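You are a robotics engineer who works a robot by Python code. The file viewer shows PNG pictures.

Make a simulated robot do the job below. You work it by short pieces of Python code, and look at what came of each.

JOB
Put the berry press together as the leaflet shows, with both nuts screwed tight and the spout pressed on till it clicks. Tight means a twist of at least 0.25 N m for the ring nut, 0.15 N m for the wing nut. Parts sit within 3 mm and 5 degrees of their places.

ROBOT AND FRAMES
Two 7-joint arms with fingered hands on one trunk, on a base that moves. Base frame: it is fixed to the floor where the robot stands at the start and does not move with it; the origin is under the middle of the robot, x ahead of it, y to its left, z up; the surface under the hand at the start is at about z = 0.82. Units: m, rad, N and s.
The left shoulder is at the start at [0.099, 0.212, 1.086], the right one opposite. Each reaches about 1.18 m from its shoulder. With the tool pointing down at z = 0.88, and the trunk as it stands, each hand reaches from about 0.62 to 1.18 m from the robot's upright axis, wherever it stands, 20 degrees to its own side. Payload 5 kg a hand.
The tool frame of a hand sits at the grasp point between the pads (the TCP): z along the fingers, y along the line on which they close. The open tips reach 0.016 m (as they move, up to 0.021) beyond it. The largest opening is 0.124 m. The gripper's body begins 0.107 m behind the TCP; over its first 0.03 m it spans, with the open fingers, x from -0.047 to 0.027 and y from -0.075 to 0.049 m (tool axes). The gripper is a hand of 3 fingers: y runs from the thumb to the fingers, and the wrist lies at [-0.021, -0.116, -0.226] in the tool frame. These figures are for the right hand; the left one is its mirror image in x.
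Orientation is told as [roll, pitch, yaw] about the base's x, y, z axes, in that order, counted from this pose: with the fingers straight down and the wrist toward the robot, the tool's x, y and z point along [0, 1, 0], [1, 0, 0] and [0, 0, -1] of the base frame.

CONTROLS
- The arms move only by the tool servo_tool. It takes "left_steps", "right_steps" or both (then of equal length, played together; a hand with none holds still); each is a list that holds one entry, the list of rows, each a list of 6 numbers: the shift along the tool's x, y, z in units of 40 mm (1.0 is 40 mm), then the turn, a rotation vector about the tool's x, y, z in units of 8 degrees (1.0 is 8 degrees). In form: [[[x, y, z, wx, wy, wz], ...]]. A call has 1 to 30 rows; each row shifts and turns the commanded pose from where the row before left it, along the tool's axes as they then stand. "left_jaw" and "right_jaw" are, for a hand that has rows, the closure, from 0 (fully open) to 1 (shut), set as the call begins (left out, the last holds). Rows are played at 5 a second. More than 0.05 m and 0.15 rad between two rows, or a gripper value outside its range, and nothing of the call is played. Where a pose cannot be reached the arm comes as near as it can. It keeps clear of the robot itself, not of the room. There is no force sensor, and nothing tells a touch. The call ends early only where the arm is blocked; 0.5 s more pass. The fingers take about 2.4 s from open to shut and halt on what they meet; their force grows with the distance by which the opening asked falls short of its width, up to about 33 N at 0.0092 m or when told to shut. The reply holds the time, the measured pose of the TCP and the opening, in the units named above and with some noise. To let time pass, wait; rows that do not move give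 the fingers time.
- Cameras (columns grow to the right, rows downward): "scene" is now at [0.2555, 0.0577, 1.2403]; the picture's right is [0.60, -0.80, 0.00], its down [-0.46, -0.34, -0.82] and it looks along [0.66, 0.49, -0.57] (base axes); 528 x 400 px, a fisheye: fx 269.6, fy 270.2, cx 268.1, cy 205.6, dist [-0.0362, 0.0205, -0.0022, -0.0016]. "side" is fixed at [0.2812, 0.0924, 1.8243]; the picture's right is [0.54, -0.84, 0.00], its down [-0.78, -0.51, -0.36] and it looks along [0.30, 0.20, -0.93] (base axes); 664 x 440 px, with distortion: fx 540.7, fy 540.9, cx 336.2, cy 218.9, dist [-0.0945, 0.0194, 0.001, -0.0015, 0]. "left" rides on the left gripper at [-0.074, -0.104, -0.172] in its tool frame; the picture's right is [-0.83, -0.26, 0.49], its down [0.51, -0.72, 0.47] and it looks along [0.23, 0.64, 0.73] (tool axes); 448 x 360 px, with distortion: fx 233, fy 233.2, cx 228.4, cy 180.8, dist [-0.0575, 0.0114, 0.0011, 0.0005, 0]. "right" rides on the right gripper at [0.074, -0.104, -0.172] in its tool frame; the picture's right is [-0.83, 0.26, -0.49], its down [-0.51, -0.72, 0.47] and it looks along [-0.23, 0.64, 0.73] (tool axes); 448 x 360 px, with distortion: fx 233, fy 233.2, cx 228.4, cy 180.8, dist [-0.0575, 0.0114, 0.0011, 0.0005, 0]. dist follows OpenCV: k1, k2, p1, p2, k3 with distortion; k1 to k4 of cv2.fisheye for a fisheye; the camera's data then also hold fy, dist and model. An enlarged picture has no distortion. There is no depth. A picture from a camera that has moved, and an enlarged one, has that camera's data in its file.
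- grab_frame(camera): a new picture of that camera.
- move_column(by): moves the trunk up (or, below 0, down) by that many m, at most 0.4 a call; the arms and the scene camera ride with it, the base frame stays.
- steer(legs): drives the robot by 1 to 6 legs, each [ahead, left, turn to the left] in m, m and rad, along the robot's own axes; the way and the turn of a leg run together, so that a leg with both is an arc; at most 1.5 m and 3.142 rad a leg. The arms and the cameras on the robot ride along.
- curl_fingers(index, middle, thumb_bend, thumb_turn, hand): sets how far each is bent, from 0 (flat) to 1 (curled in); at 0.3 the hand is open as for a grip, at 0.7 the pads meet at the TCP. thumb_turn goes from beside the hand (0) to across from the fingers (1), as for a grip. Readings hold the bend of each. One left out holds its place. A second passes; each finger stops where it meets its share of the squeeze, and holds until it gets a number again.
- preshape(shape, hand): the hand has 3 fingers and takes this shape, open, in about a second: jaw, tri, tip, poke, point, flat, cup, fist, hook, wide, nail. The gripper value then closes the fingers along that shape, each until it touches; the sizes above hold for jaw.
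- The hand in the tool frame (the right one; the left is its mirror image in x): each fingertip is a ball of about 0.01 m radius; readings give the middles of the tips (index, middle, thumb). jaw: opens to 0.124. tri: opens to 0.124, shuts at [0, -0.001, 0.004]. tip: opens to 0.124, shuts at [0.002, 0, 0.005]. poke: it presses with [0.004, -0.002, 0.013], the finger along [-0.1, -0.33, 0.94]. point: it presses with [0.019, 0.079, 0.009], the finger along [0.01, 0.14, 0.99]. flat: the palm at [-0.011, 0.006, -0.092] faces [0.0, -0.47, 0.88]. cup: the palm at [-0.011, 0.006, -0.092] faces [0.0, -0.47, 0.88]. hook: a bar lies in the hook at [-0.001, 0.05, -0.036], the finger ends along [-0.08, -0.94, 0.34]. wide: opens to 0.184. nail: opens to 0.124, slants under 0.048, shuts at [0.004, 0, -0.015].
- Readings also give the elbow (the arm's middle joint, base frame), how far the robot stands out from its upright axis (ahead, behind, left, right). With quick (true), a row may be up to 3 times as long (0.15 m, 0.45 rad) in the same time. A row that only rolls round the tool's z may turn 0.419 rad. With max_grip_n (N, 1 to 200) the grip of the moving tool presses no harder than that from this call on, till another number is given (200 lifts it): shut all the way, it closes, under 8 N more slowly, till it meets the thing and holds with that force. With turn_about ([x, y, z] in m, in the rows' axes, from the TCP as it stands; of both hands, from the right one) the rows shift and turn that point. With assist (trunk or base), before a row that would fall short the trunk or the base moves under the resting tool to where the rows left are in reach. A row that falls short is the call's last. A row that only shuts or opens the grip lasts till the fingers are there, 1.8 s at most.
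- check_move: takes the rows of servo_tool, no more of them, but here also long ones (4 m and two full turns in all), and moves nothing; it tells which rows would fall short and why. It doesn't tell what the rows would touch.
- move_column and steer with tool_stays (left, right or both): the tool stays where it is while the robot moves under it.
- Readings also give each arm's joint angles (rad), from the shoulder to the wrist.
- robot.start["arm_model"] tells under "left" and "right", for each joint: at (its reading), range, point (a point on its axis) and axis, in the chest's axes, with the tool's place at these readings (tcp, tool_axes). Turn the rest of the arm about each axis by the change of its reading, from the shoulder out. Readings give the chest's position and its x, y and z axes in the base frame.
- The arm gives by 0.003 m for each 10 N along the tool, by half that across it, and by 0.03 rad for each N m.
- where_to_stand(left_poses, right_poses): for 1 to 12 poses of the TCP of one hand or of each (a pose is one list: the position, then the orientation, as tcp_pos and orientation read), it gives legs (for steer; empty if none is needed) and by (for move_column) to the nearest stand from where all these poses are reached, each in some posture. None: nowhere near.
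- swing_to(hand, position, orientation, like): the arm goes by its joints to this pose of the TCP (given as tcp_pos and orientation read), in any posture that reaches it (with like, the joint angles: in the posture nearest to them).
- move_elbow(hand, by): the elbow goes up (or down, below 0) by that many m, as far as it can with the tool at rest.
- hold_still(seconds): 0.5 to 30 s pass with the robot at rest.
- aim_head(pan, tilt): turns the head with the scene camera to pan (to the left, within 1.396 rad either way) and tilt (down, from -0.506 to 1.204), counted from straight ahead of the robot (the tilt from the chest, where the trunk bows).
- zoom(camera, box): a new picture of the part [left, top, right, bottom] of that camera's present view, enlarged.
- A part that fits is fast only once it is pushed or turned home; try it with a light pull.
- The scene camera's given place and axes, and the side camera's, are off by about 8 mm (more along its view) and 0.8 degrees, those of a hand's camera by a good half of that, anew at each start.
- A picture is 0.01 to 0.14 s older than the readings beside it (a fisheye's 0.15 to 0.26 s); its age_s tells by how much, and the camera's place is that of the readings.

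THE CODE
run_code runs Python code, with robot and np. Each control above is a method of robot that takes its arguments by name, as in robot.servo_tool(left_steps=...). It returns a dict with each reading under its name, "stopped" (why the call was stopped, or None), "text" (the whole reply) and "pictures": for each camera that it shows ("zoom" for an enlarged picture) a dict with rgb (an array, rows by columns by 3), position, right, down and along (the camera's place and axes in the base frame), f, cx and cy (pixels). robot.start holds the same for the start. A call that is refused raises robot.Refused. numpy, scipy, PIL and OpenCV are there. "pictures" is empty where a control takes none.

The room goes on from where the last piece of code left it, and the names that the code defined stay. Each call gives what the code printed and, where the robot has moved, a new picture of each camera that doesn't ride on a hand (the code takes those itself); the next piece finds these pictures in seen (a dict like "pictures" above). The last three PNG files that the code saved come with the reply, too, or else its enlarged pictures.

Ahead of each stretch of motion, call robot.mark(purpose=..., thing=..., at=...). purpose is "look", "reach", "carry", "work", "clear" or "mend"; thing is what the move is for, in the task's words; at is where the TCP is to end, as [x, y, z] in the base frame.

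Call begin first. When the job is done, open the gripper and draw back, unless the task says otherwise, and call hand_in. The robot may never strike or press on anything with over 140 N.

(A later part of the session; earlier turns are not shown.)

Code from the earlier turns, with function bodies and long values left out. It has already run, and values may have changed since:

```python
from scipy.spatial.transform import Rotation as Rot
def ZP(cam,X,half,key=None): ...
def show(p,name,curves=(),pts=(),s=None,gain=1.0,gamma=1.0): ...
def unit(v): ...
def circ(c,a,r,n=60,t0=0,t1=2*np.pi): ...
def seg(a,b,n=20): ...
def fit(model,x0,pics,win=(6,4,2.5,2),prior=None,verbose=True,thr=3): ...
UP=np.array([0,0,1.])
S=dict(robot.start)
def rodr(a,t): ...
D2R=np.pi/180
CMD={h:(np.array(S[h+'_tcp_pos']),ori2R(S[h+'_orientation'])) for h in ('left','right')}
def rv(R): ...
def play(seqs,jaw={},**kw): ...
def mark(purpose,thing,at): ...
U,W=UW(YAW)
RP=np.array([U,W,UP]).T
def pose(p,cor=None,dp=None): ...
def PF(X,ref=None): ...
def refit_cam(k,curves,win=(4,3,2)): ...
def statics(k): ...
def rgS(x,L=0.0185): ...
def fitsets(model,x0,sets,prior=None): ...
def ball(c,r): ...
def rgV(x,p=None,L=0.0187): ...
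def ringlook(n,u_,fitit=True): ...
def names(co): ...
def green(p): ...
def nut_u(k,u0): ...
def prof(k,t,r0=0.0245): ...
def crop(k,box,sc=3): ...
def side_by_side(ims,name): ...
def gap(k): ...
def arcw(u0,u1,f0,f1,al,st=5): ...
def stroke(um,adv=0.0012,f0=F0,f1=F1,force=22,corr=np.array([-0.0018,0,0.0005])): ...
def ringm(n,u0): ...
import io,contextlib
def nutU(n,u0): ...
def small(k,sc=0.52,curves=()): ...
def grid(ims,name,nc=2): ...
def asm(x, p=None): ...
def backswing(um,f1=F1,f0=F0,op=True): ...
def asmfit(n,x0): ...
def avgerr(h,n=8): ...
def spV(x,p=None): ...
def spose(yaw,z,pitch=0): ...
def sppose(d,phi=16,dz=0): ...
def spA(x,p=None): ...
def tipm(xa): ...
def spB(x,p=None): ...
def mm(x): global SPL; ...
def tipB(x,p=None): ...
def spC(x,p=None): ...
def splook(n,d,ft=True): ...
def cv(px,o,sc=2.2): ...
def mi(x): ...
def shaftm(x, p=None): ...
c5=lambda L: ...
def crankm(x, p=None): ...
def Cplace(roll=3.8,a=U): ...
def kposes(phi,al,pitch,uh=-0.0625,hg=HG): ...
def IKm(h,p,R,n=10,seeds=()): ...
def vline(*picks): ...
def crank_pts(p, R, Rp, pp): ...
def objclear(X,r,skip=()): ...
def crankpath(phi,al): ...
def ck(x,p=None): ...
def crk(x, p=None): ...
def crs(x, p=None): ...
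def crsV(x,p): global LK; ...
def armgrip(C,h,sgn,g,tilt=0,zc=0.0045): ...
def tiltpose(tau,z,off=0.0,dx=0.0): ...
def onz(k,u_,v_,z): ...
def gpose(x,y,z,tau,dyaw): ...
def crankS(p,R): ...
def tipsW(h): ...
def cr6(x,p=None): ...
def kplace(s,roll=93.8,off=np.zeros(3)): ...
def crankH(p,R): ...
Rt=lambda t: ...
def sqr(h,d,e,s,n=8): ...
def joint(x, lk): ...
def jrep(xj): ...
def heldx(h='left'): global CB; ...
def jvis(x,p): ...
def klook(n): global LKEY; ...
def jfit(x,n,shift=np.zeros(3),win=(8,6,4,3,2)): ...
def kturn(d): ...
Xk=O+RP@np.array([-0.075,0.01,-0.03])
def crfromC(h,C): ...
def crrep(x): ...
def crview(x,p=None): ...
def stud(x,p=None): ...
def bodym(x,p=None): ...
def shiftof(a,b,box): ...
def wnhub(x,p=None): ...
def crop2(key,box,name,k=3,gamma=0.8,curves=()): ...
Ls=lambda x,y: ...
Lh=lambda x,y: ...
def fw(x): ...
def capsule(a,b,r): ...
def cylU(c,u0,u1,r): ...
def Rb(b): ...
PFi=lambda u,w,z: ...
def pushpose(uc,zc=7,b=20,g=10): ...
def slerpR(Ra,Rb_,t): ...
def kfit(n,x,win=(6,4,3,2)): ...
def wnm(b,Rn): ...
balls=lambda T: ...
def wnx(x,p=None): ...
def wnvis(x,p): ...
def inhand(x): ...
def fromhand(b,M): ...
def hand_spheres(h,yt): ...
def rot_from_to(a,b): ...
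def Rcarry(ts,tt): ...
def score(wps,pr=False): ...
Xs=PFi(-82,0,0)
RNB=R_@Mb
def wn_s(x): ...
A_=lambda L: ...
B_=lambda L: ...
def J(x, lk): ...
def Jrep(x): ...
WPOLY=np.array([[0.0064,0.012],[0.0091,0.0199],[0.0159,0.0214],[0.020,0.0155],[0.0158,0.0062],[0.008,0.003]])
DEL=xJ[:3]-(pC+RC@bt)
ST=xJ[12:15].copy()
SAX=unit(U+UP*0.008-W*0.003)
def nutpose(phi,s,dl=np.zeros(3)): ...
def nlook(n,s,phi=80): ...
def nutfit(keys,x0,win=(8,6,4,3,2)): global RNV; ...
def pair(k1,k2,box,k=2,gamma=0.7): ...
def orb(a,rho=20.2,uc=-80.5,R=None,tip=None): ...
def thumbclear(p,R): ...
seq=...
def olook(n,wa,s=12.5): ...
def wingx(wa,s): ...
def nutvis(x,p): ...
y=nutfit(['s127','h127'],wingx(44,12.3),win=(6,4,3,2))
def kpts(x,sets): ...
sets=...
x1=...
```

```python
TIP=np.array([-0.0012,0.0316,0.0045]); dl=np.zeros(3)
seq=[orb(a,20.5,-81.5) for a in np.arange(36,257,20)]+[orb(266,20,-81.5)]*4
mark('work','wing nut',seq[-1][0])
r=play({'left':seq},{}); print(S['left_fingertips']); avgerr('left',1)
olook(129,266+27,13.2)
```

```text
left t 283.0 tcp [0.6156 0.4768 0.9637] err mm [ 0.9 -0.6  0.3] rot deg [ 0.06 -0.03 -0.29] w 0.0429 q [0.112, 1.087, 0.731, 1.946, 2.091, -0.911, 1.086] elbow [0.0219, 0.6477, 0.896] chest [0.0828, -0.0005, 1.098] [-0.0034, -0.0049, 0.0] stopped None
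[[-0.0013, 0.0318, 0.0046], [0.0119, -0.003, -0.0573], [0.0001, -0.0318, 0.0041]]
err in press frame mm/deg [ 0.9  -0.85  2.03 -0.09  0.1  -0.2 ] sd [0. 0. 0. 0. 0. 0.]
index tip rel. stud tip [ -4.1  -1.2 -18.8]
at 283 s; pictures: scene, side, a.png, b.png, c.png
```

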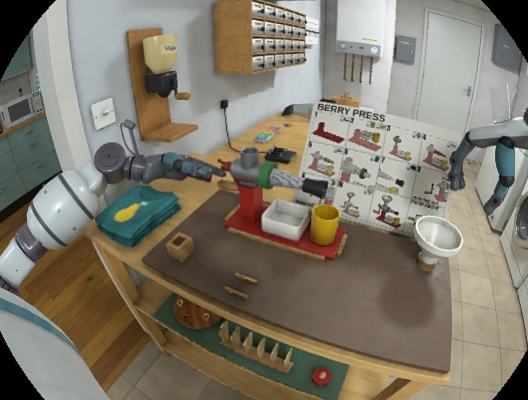

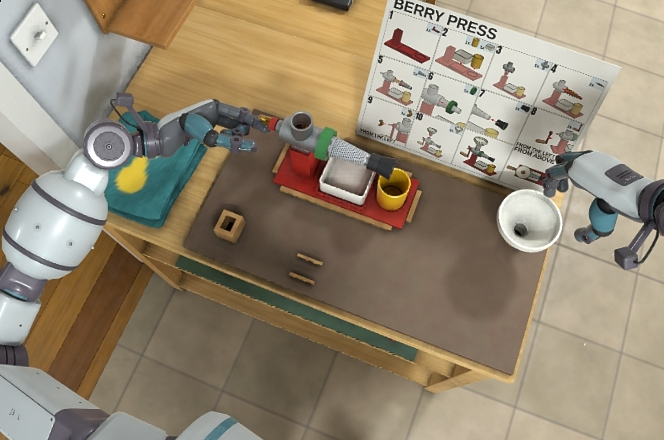

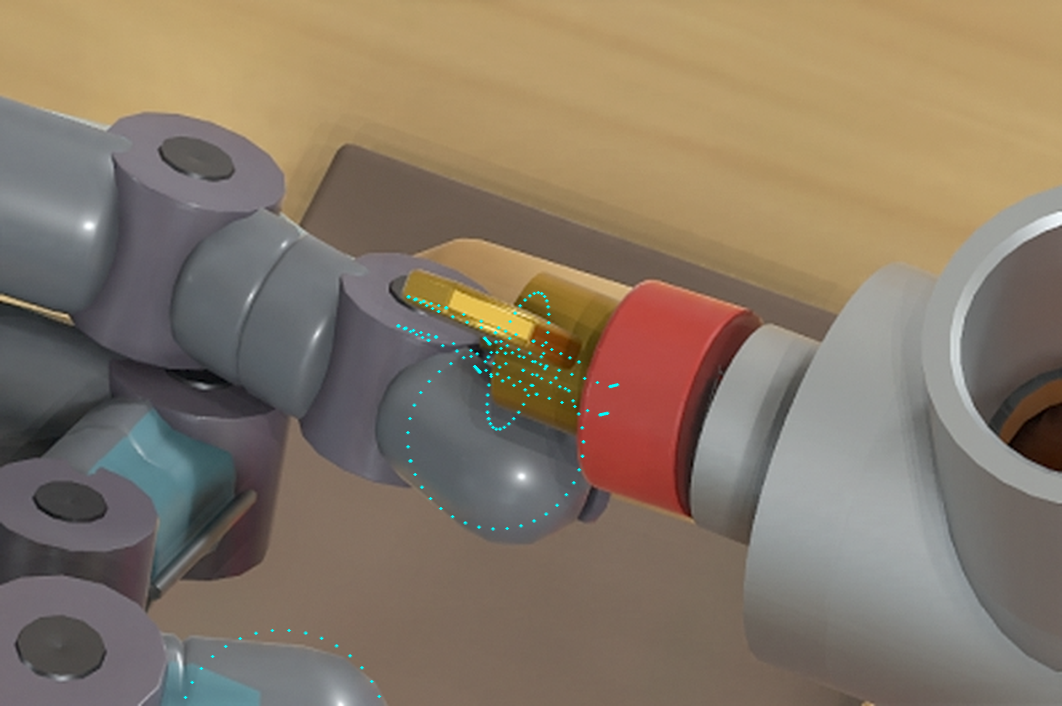

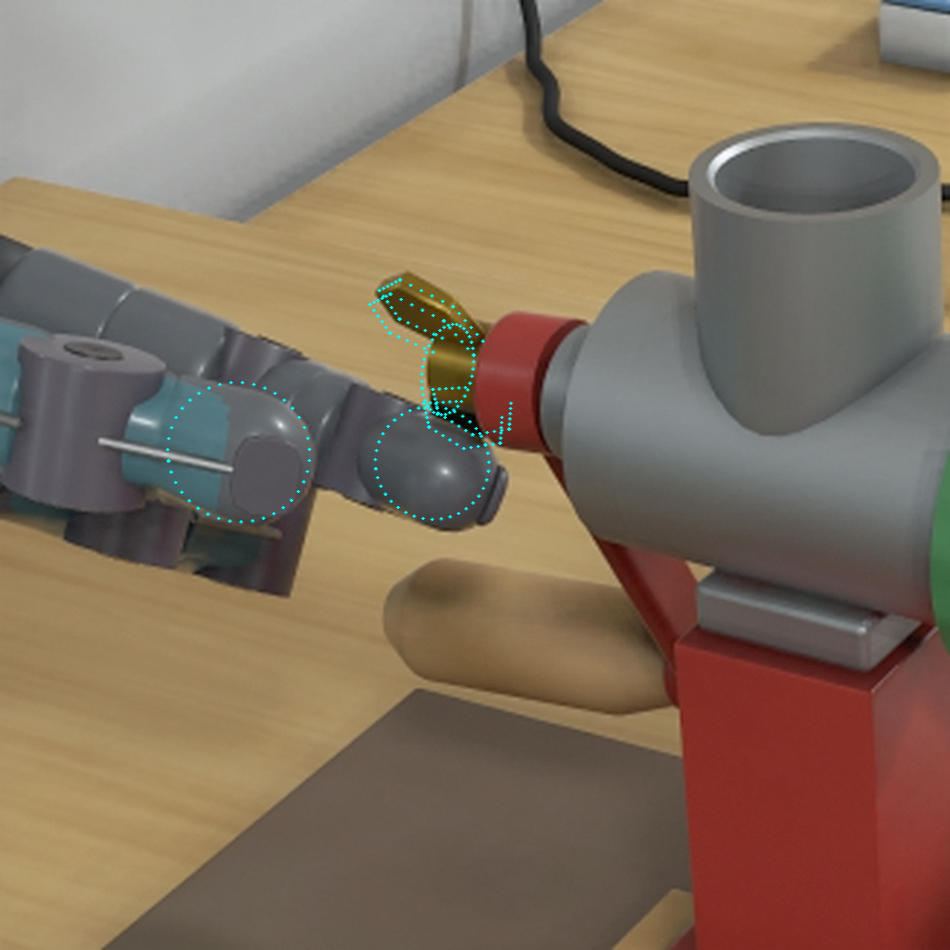

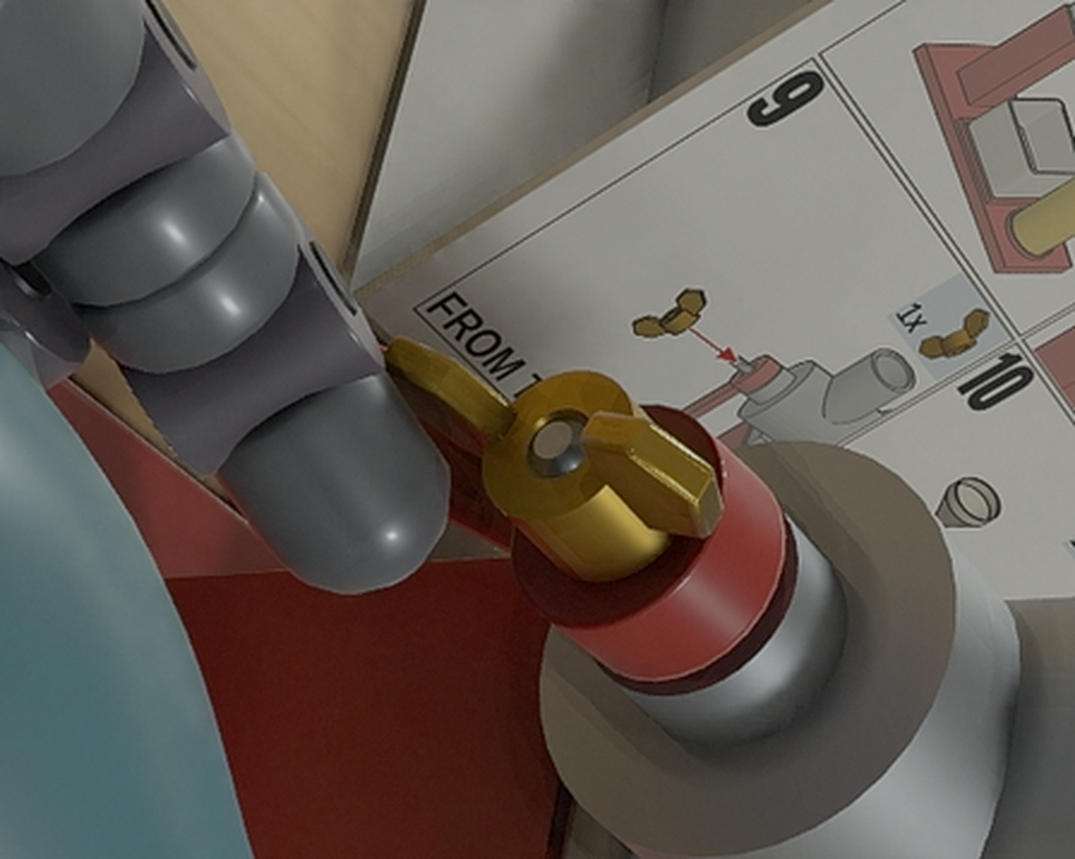

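```python
dl=RP@np.array([0,0.8,1.0])/1000
seq=[orb(a,20.5,-81.5) for a in np.arange(278,379,20)]+[orb(386,20,-81.5)]*4
mark('work','wing nut',seq[-1][0])
r=play({'left':seq},{}); print(S['left_fingertips']); avgerr('left',1)
olook(130,386+25,13.6)
```

```text
left t 285.1 tcp [0.6346 0.48   0.9949] err mm [ 0.1 -1.2  1.8] rot deg [ 0.06 -0.03 -0.17] w 0.0431 q [0.157, 1.148, 0.714, 1.915, 2.108, -0.908, 1.121] elbow [0.0428, 0.6579, 0.9185] chest [0.0831, -0.0005, 1.098] [-0.0034, -0.0049, 0.0] stopped None
[[-0.0002, 0.0308, 0.0051], [0.0119, -0.003, -0.0573], [0.0001, -0.0318, 0.0041]]
err in press frame mm/deg [ 2.66 -0.76  0.8  -0.04  0.15 -0.3 ] sd [0. 0. 0. 0. 0. 0.]
index tip rel. stud tip [-2.4 17.2 10.5]
at 285 s; pictures: scene, side, a.png, b.png, c.png
```

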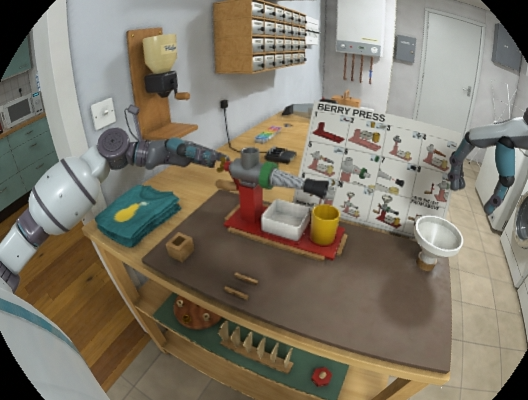

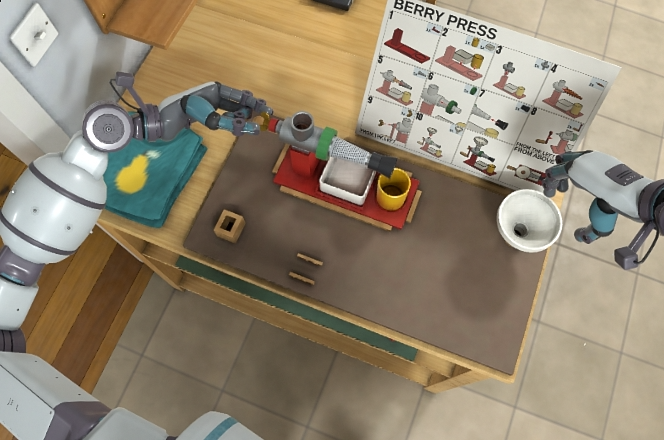

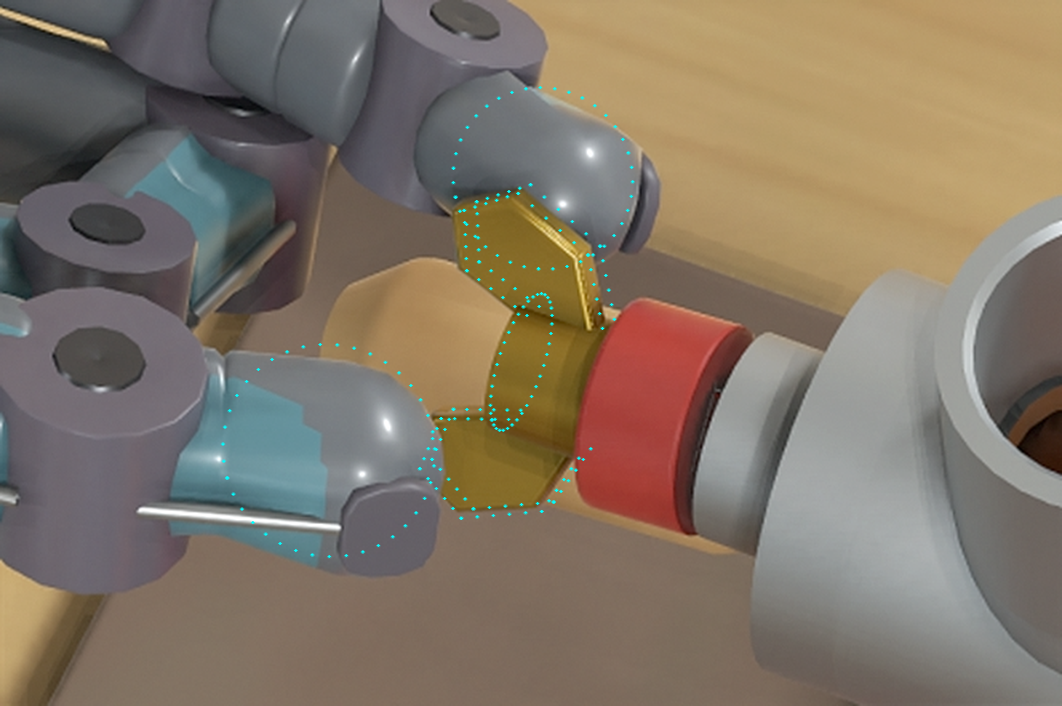

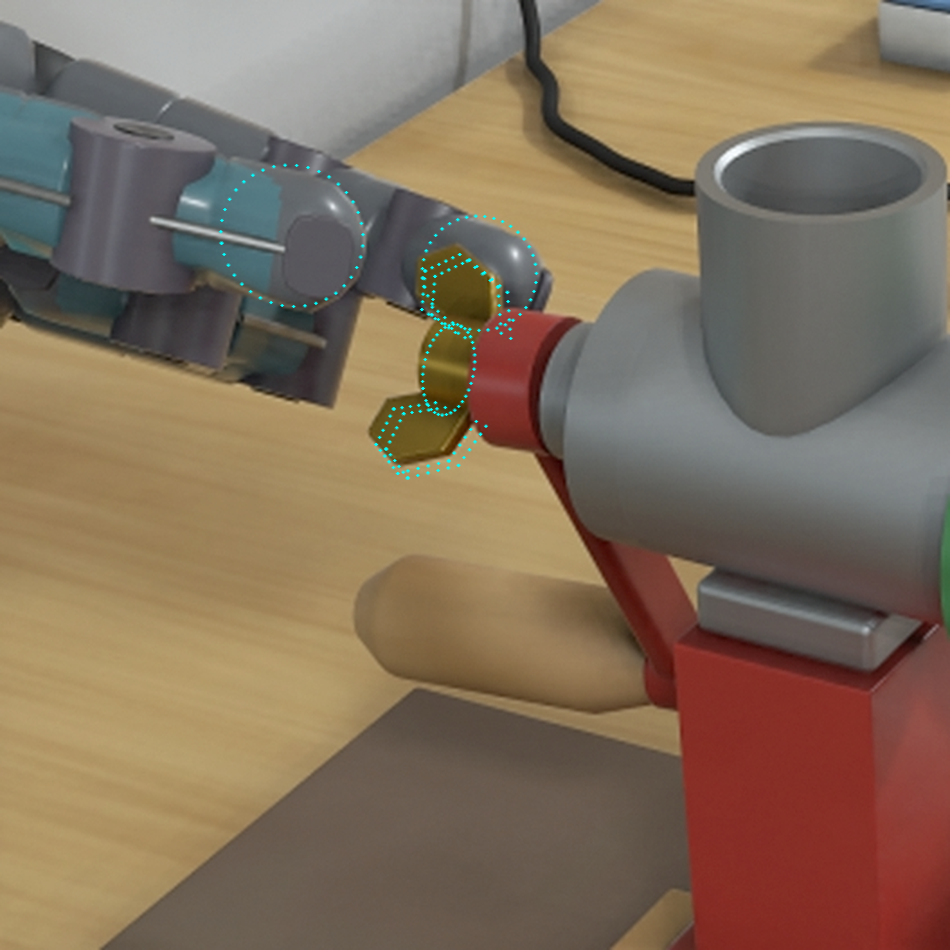

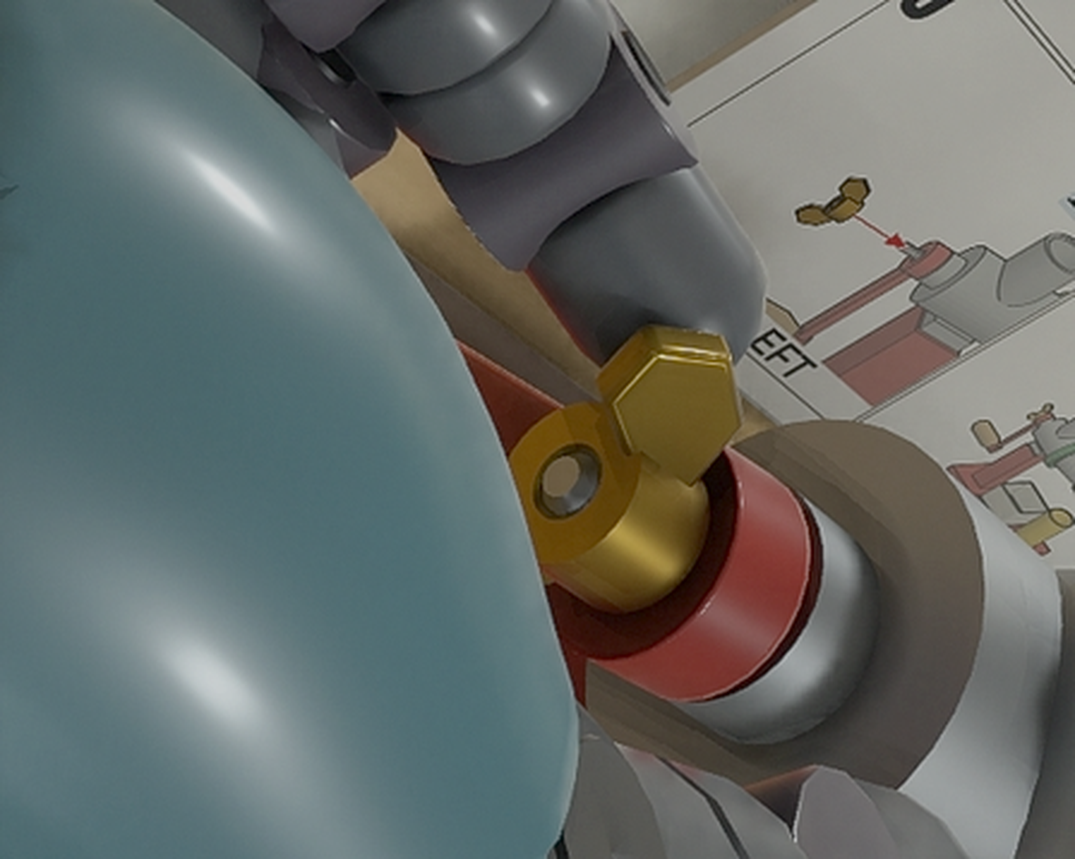

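```python
dl=RP@np.array([0,0.3,0.8])/1000
seq=[orb(a,20.5,-81.3) for a in np.arange(38,139,20)]+[orb(146,20,-81.3)]*4
mark('work','wing nut',seq[-1][0])
r=play({'left':seq},{}); print(S['left_fingertips']); avgerr('left',1)
olook(131,146+27,13.6)
```

```text
left t 287.6 tcp [0.6011 0.4725 0.9966] err mm [ 1.  -1.9  1.3] rot deg [ 0.09 -0.14 -0.17] w 0.0405 q [0.106, 1.073, 0.81, 1.988, 2.066, -0.955, 1.161] elbow [0.0165, 0.645, 0.8962] chest [0.0827, -0.0006, 1.0981] [-0.0034, -0.0049, 0.0] stopped None
[[-0.0009, 0.0292, 0.0054], [0.0119, -0.003, -0.0573], [0.0001, -0.0318, 0.0041]]
err in press frame mm/deg [ 2.24 -1.18  0.59  0.13  0.12 -0.2 ] sd [0. 0. 0. 0. 0. 0.]
index tip rel. stud tip [ -1.6 -18.7  13.8]
at 288 s; pictures: scene, side, a.png, b.png, c.png
```

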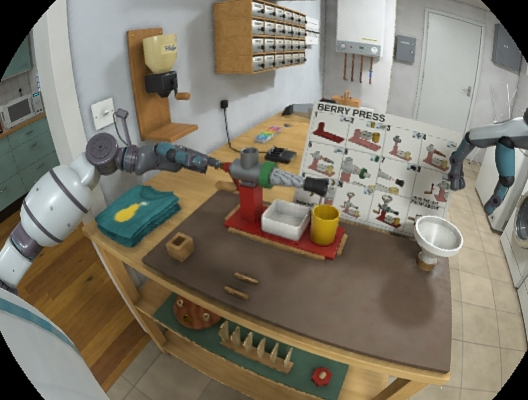

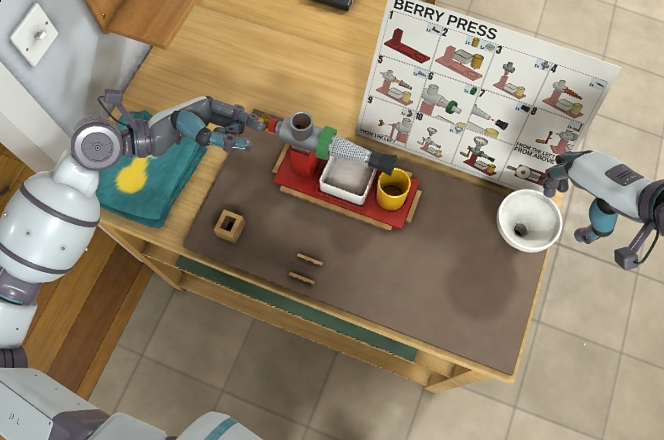

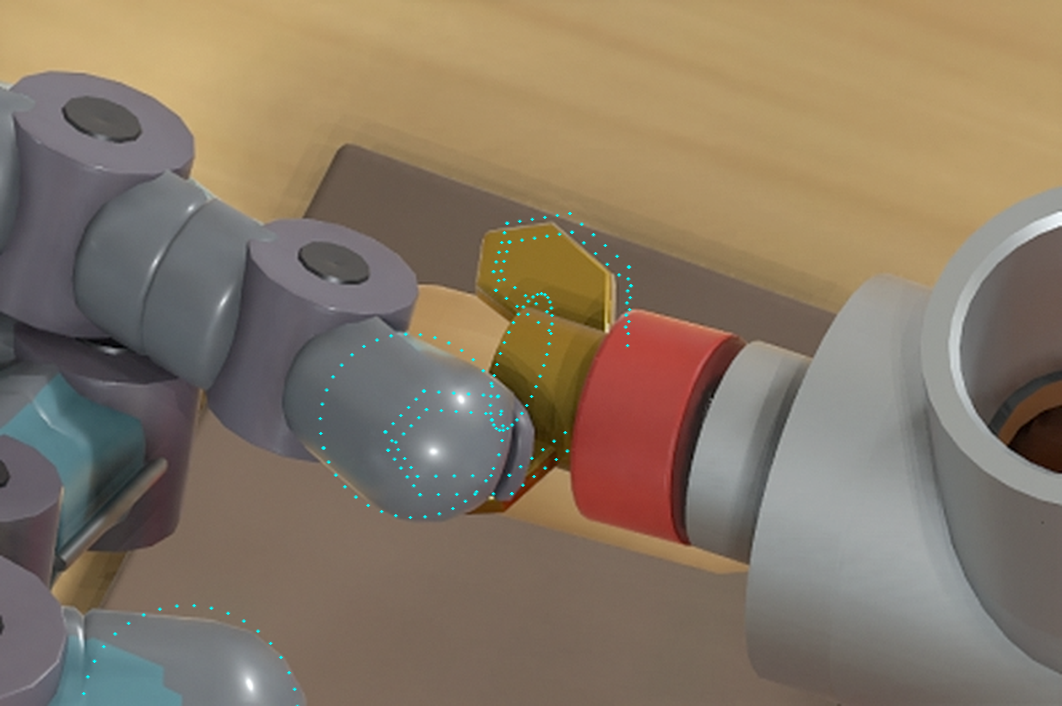

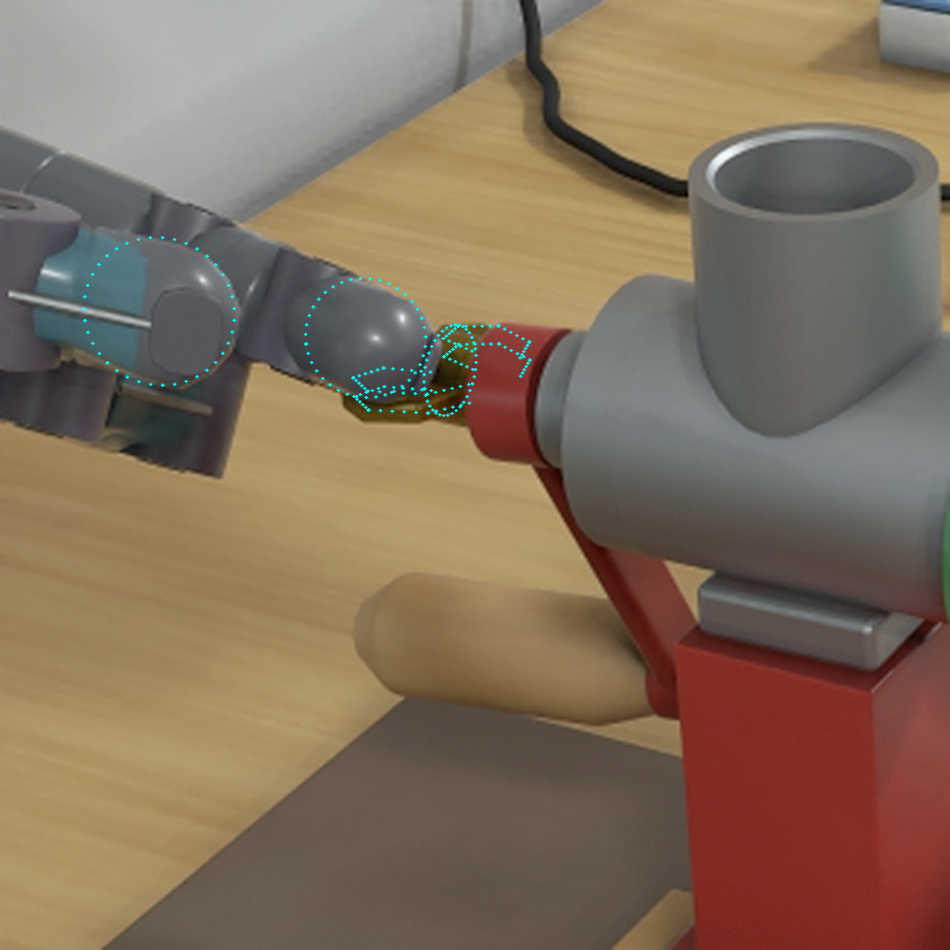

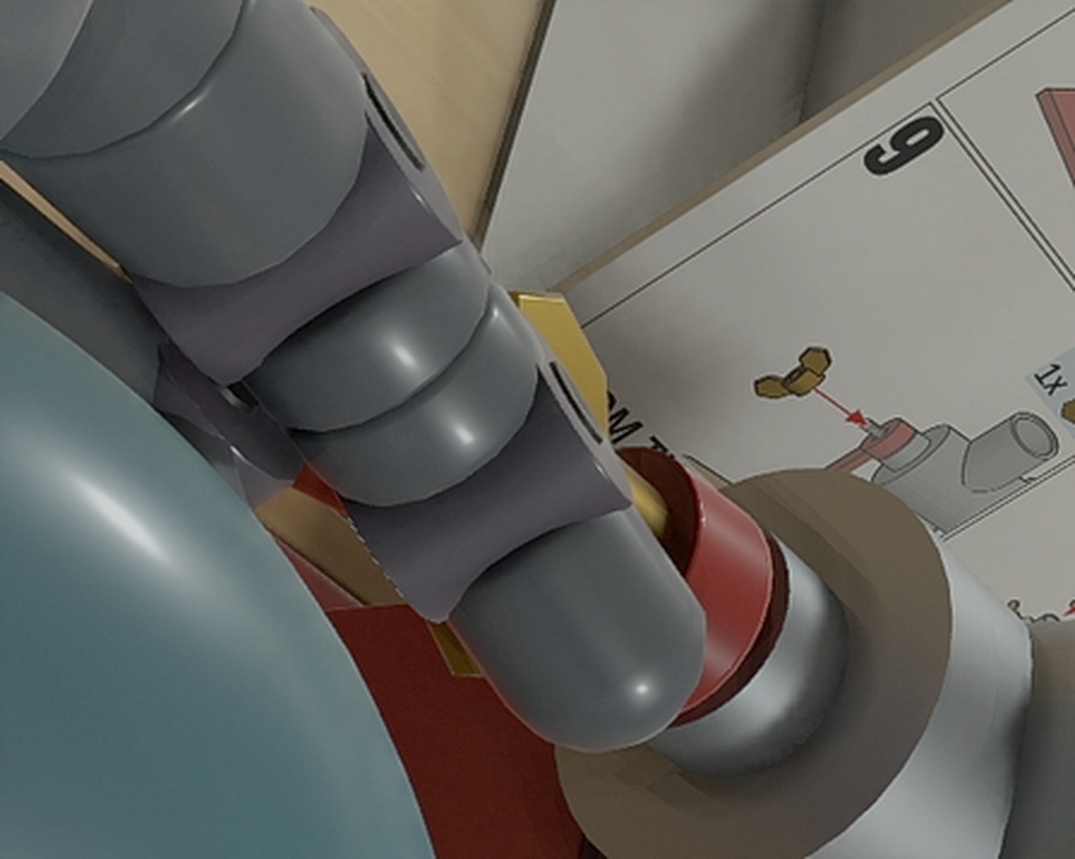

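```python
dl=RP@np.array([0,0.3,0.3])/1000
seq=[orb(a,21,-82.3) for a in np.arange(158,259,20)]+[orb(266,20,-82.3)]*4
mark('work','wing nut',seq[-1][0])
r=play({'left':seq},{}); print(S['left_fingertips']); avgerr('left',1)
olook(132,266+27,13.8)
```

```text
left t 289.7 tcp [0.6156 0.4768 0.9647] err mm [ 0.8 -1.4  1.1] rot deg [ 0.06 -0.03 -0.17] w 0.0444 q [0.127, 1.075, 0.724, 1.944, 2.079, -0.923, 1.091] elbow [0.0242, 0.6425, 0.893] chest [0.0824, 0.0001, 1.0992] [-0.0034, -0.0049, 0.0] stopped None
[[-0.0002, 0.0307, 0.0039], [0.0119, -0.003, -0.0573], [0.0001, -0.0318, 0.0041]]
err in press frame mm/deg [ 1.53 -2.35  0.46 -0.14 -0.04 -0.29] sd [0. 0. 0. 0. 0. 0.]
index tip rel. stud tip [ -4.8  -3.3 -19.3]
at 290 s; pictures: scene, side, a.png, b.png, c.png
```

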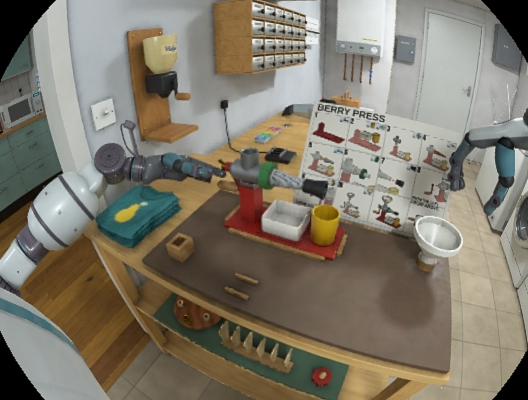

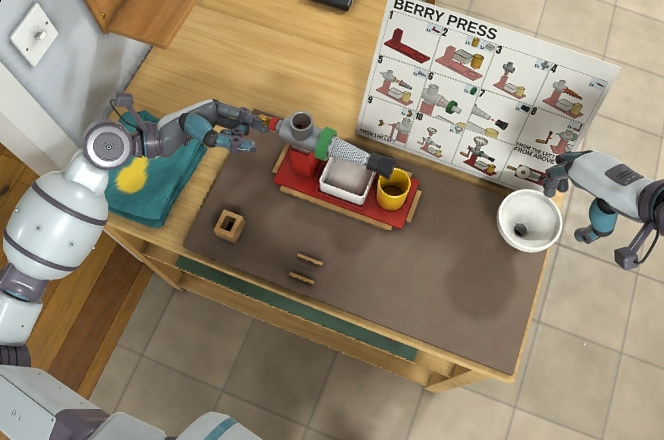

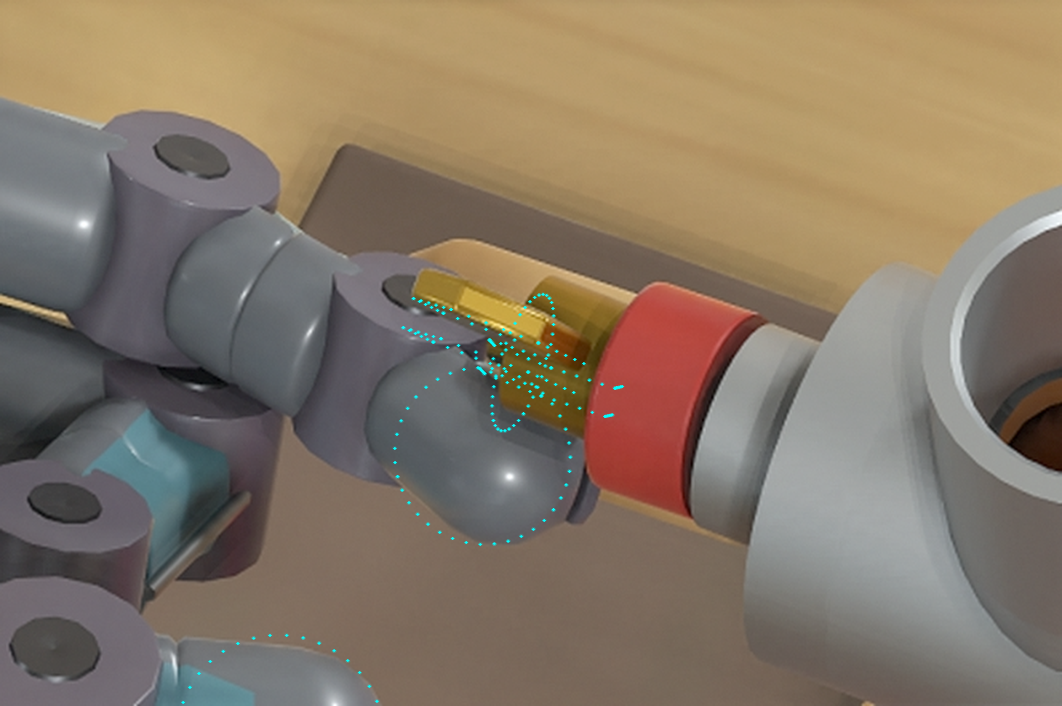

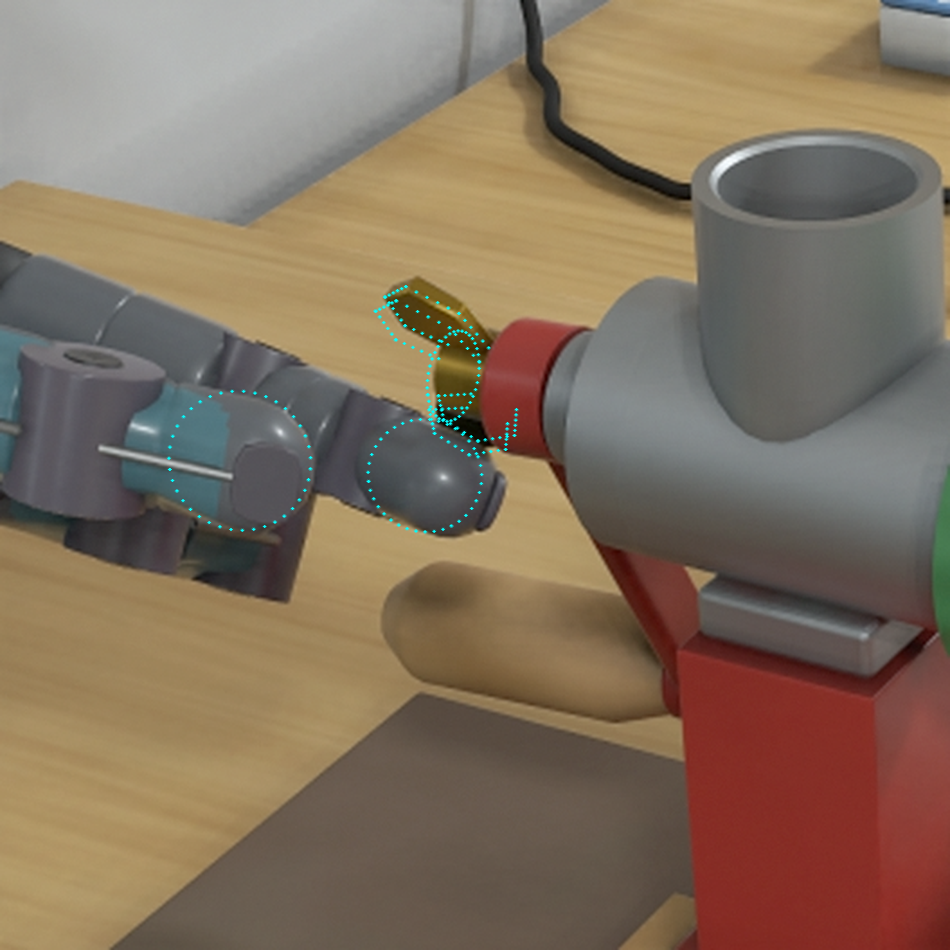

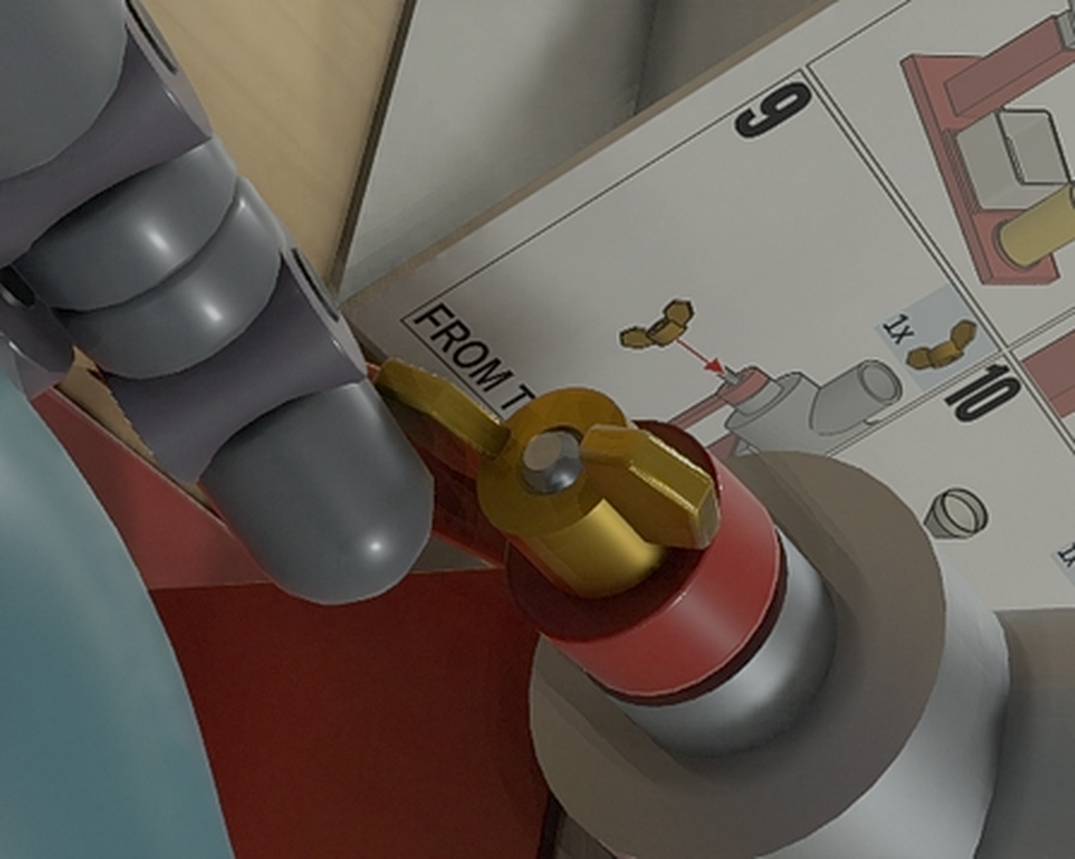

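```python
dl=RP@np.array([0,0.6,0.6])/1000
seq=[orb(a,20.7,-82) for a in np.arange(278,379,20)]+[orb(386,20,-82)]*4
mark('work','wing nut',seq[-1][0])
r=play({'left':seq},{}); print(S['left_fingertips']); avgerr('left',1)
olook(133,386+25,14)
```

```text
left t 291.8 tcp [0.635  0.4801 0.9933] err mm [ 0.8 -1.5  0.6] rot deg [ 0.06 -0.03 -0.17] w 0.0416 q [0.176, 1.141, 0.698, 1.909, 2.1, -0.916, 1.122] elbow [0.0455, 0.6556, 0.9138] chest [0.0826, 0.0003, 1.0992] [-0.0034, -0.0049, 0.0] stopped None
[[-0.0013, 0.0308, 0.0049], [0.0119, -0.003, -0.0573], [0.0001, -0.0318, 0.0041]]
err in press frame mm/deg [ 1.15  0.99  1.07  0.01  0.05 -0.25] sd [0. 0. 0. 0. 0. 0.]
index tip rel. stud tip [-3.7 18.7 10.6]
at 292 s; pictures: scene, side, a.png, b.png, c.png
```

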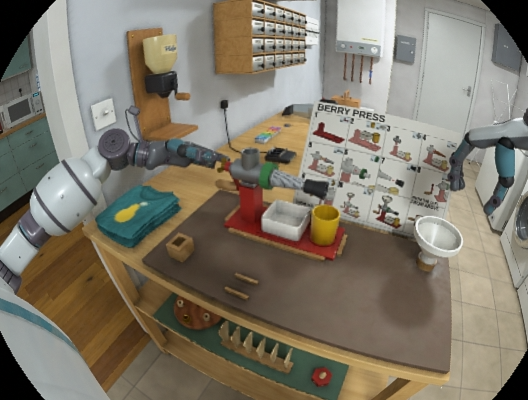

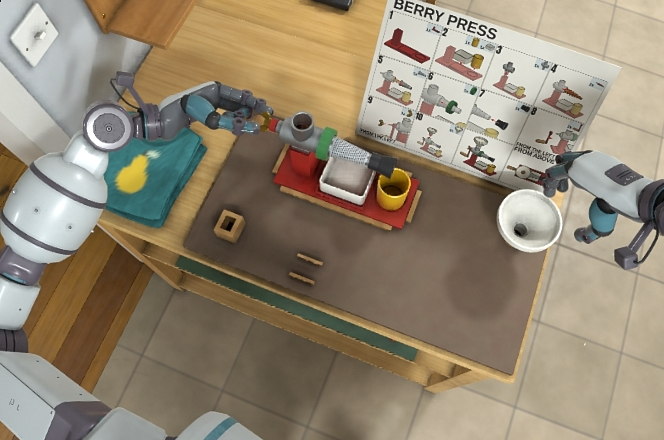

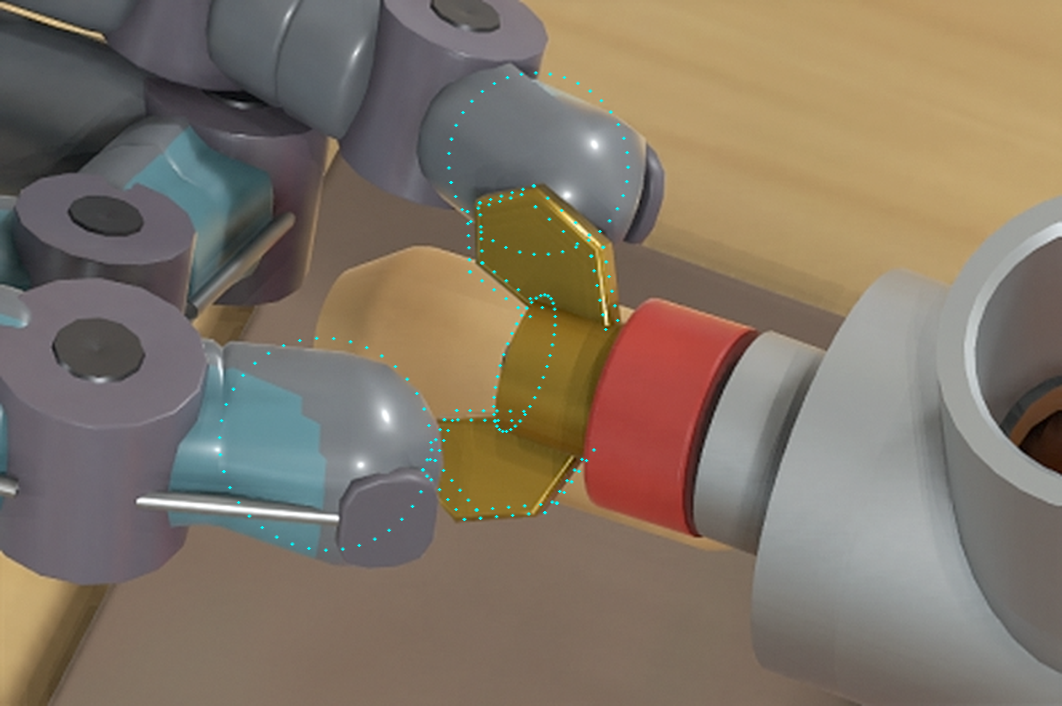

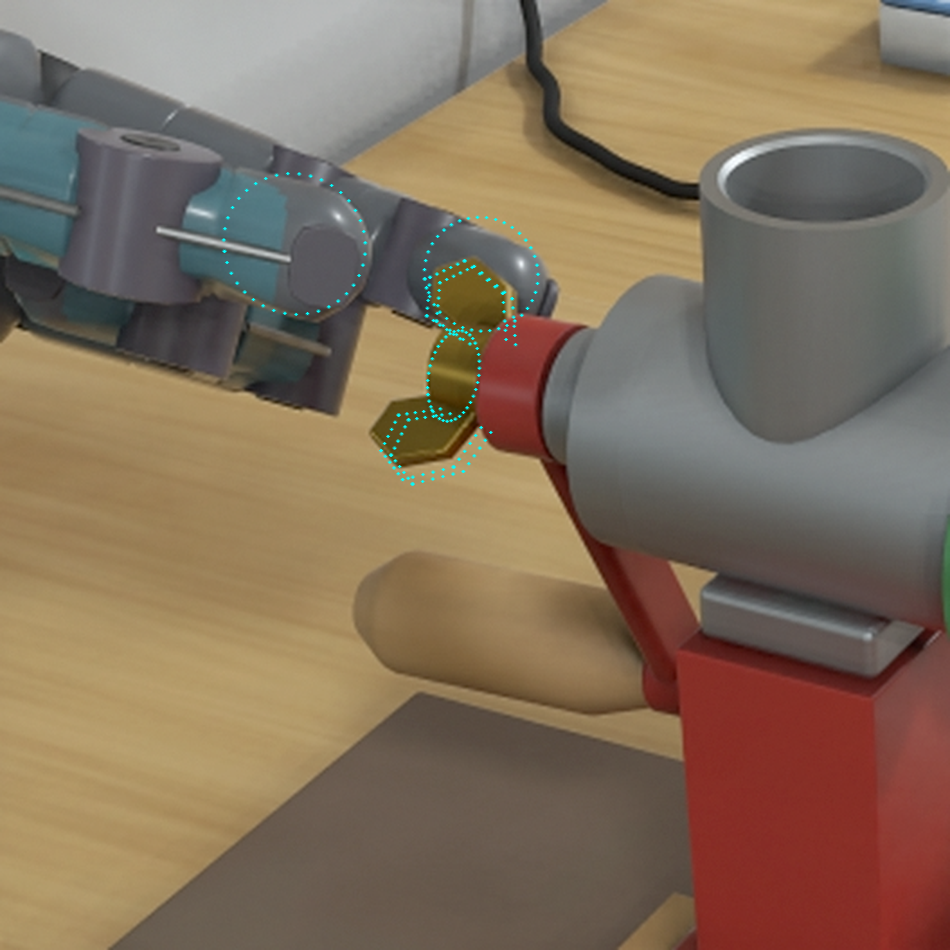

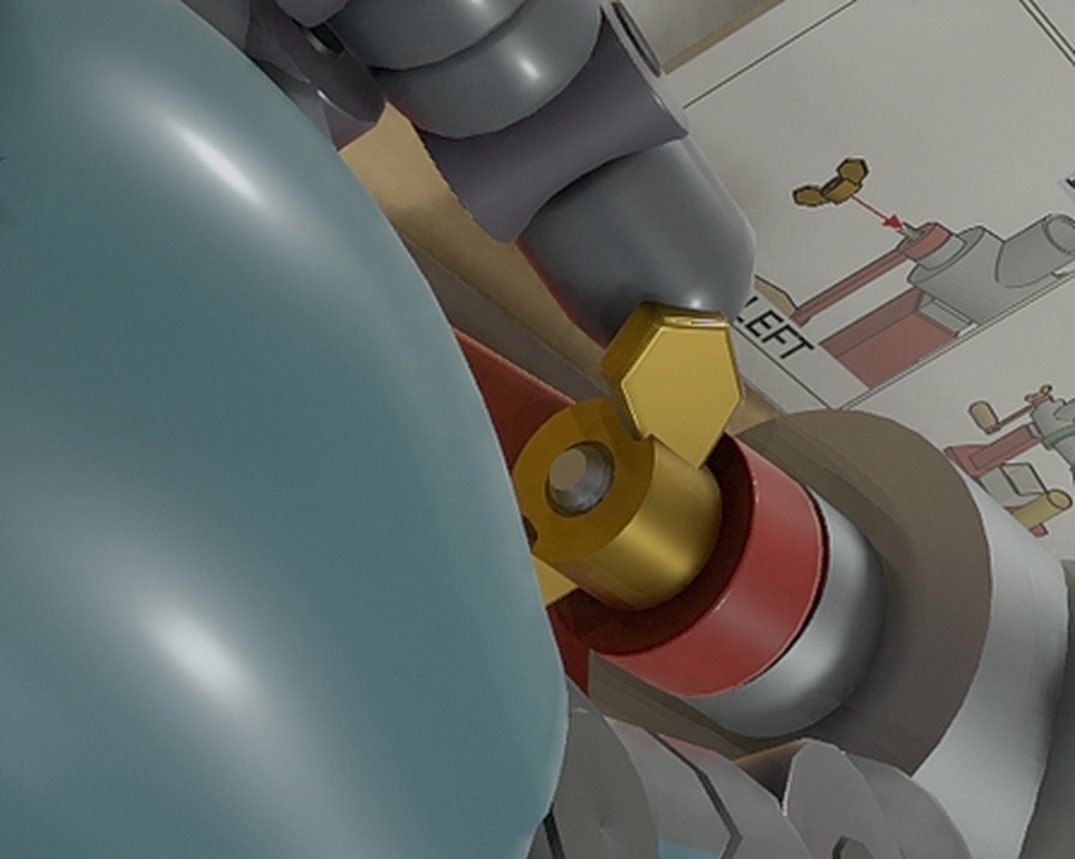

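```python
dl=RP@np.array([0,0.0,0.6])/1000
seq=[orb(a,20.2,-81.8) for a in np.arange(38,79,20)]+[orb(90,20,-81.8)]*4
mark('work','wing nut',seq[-1][0])
r=play({'left':seq},{}); print(S['left_fingertips']); avgerr('left',1)
olook(134,90+27,14.3)
```

```text
left t 293.7 tcp [0.6181 0.4769 1.0045] err mm [ 2.1 -1.   0.6] rot deg [ 0.09 -0.14 -0.29] w 0.0409 q [0.148, 1.11, 0.766, 1.951, 2.077, -0.948, 1.161] elbow [0.0358, 0.6512, 0.908] chest [0.0826, 0.0002, 1.0992] [-0.0034, -0.0049, 0.0] stopped None
[[-0.0013, 0.0297, 0.0044], [0.0119, -0.003, -0.0573], [0.0001, -0.0318, 0.0041]]
err in press frame mm/deg [ 1.21 -0.11  1.18 -0.    0.03 -0.32] sd [0. 0. 0. 0. 0. 0.]
index tip rel. stud tip [-3.9 -0.7 22.5]
at 294 s; pictures: scene, side, a.png, b.png, c.png
```

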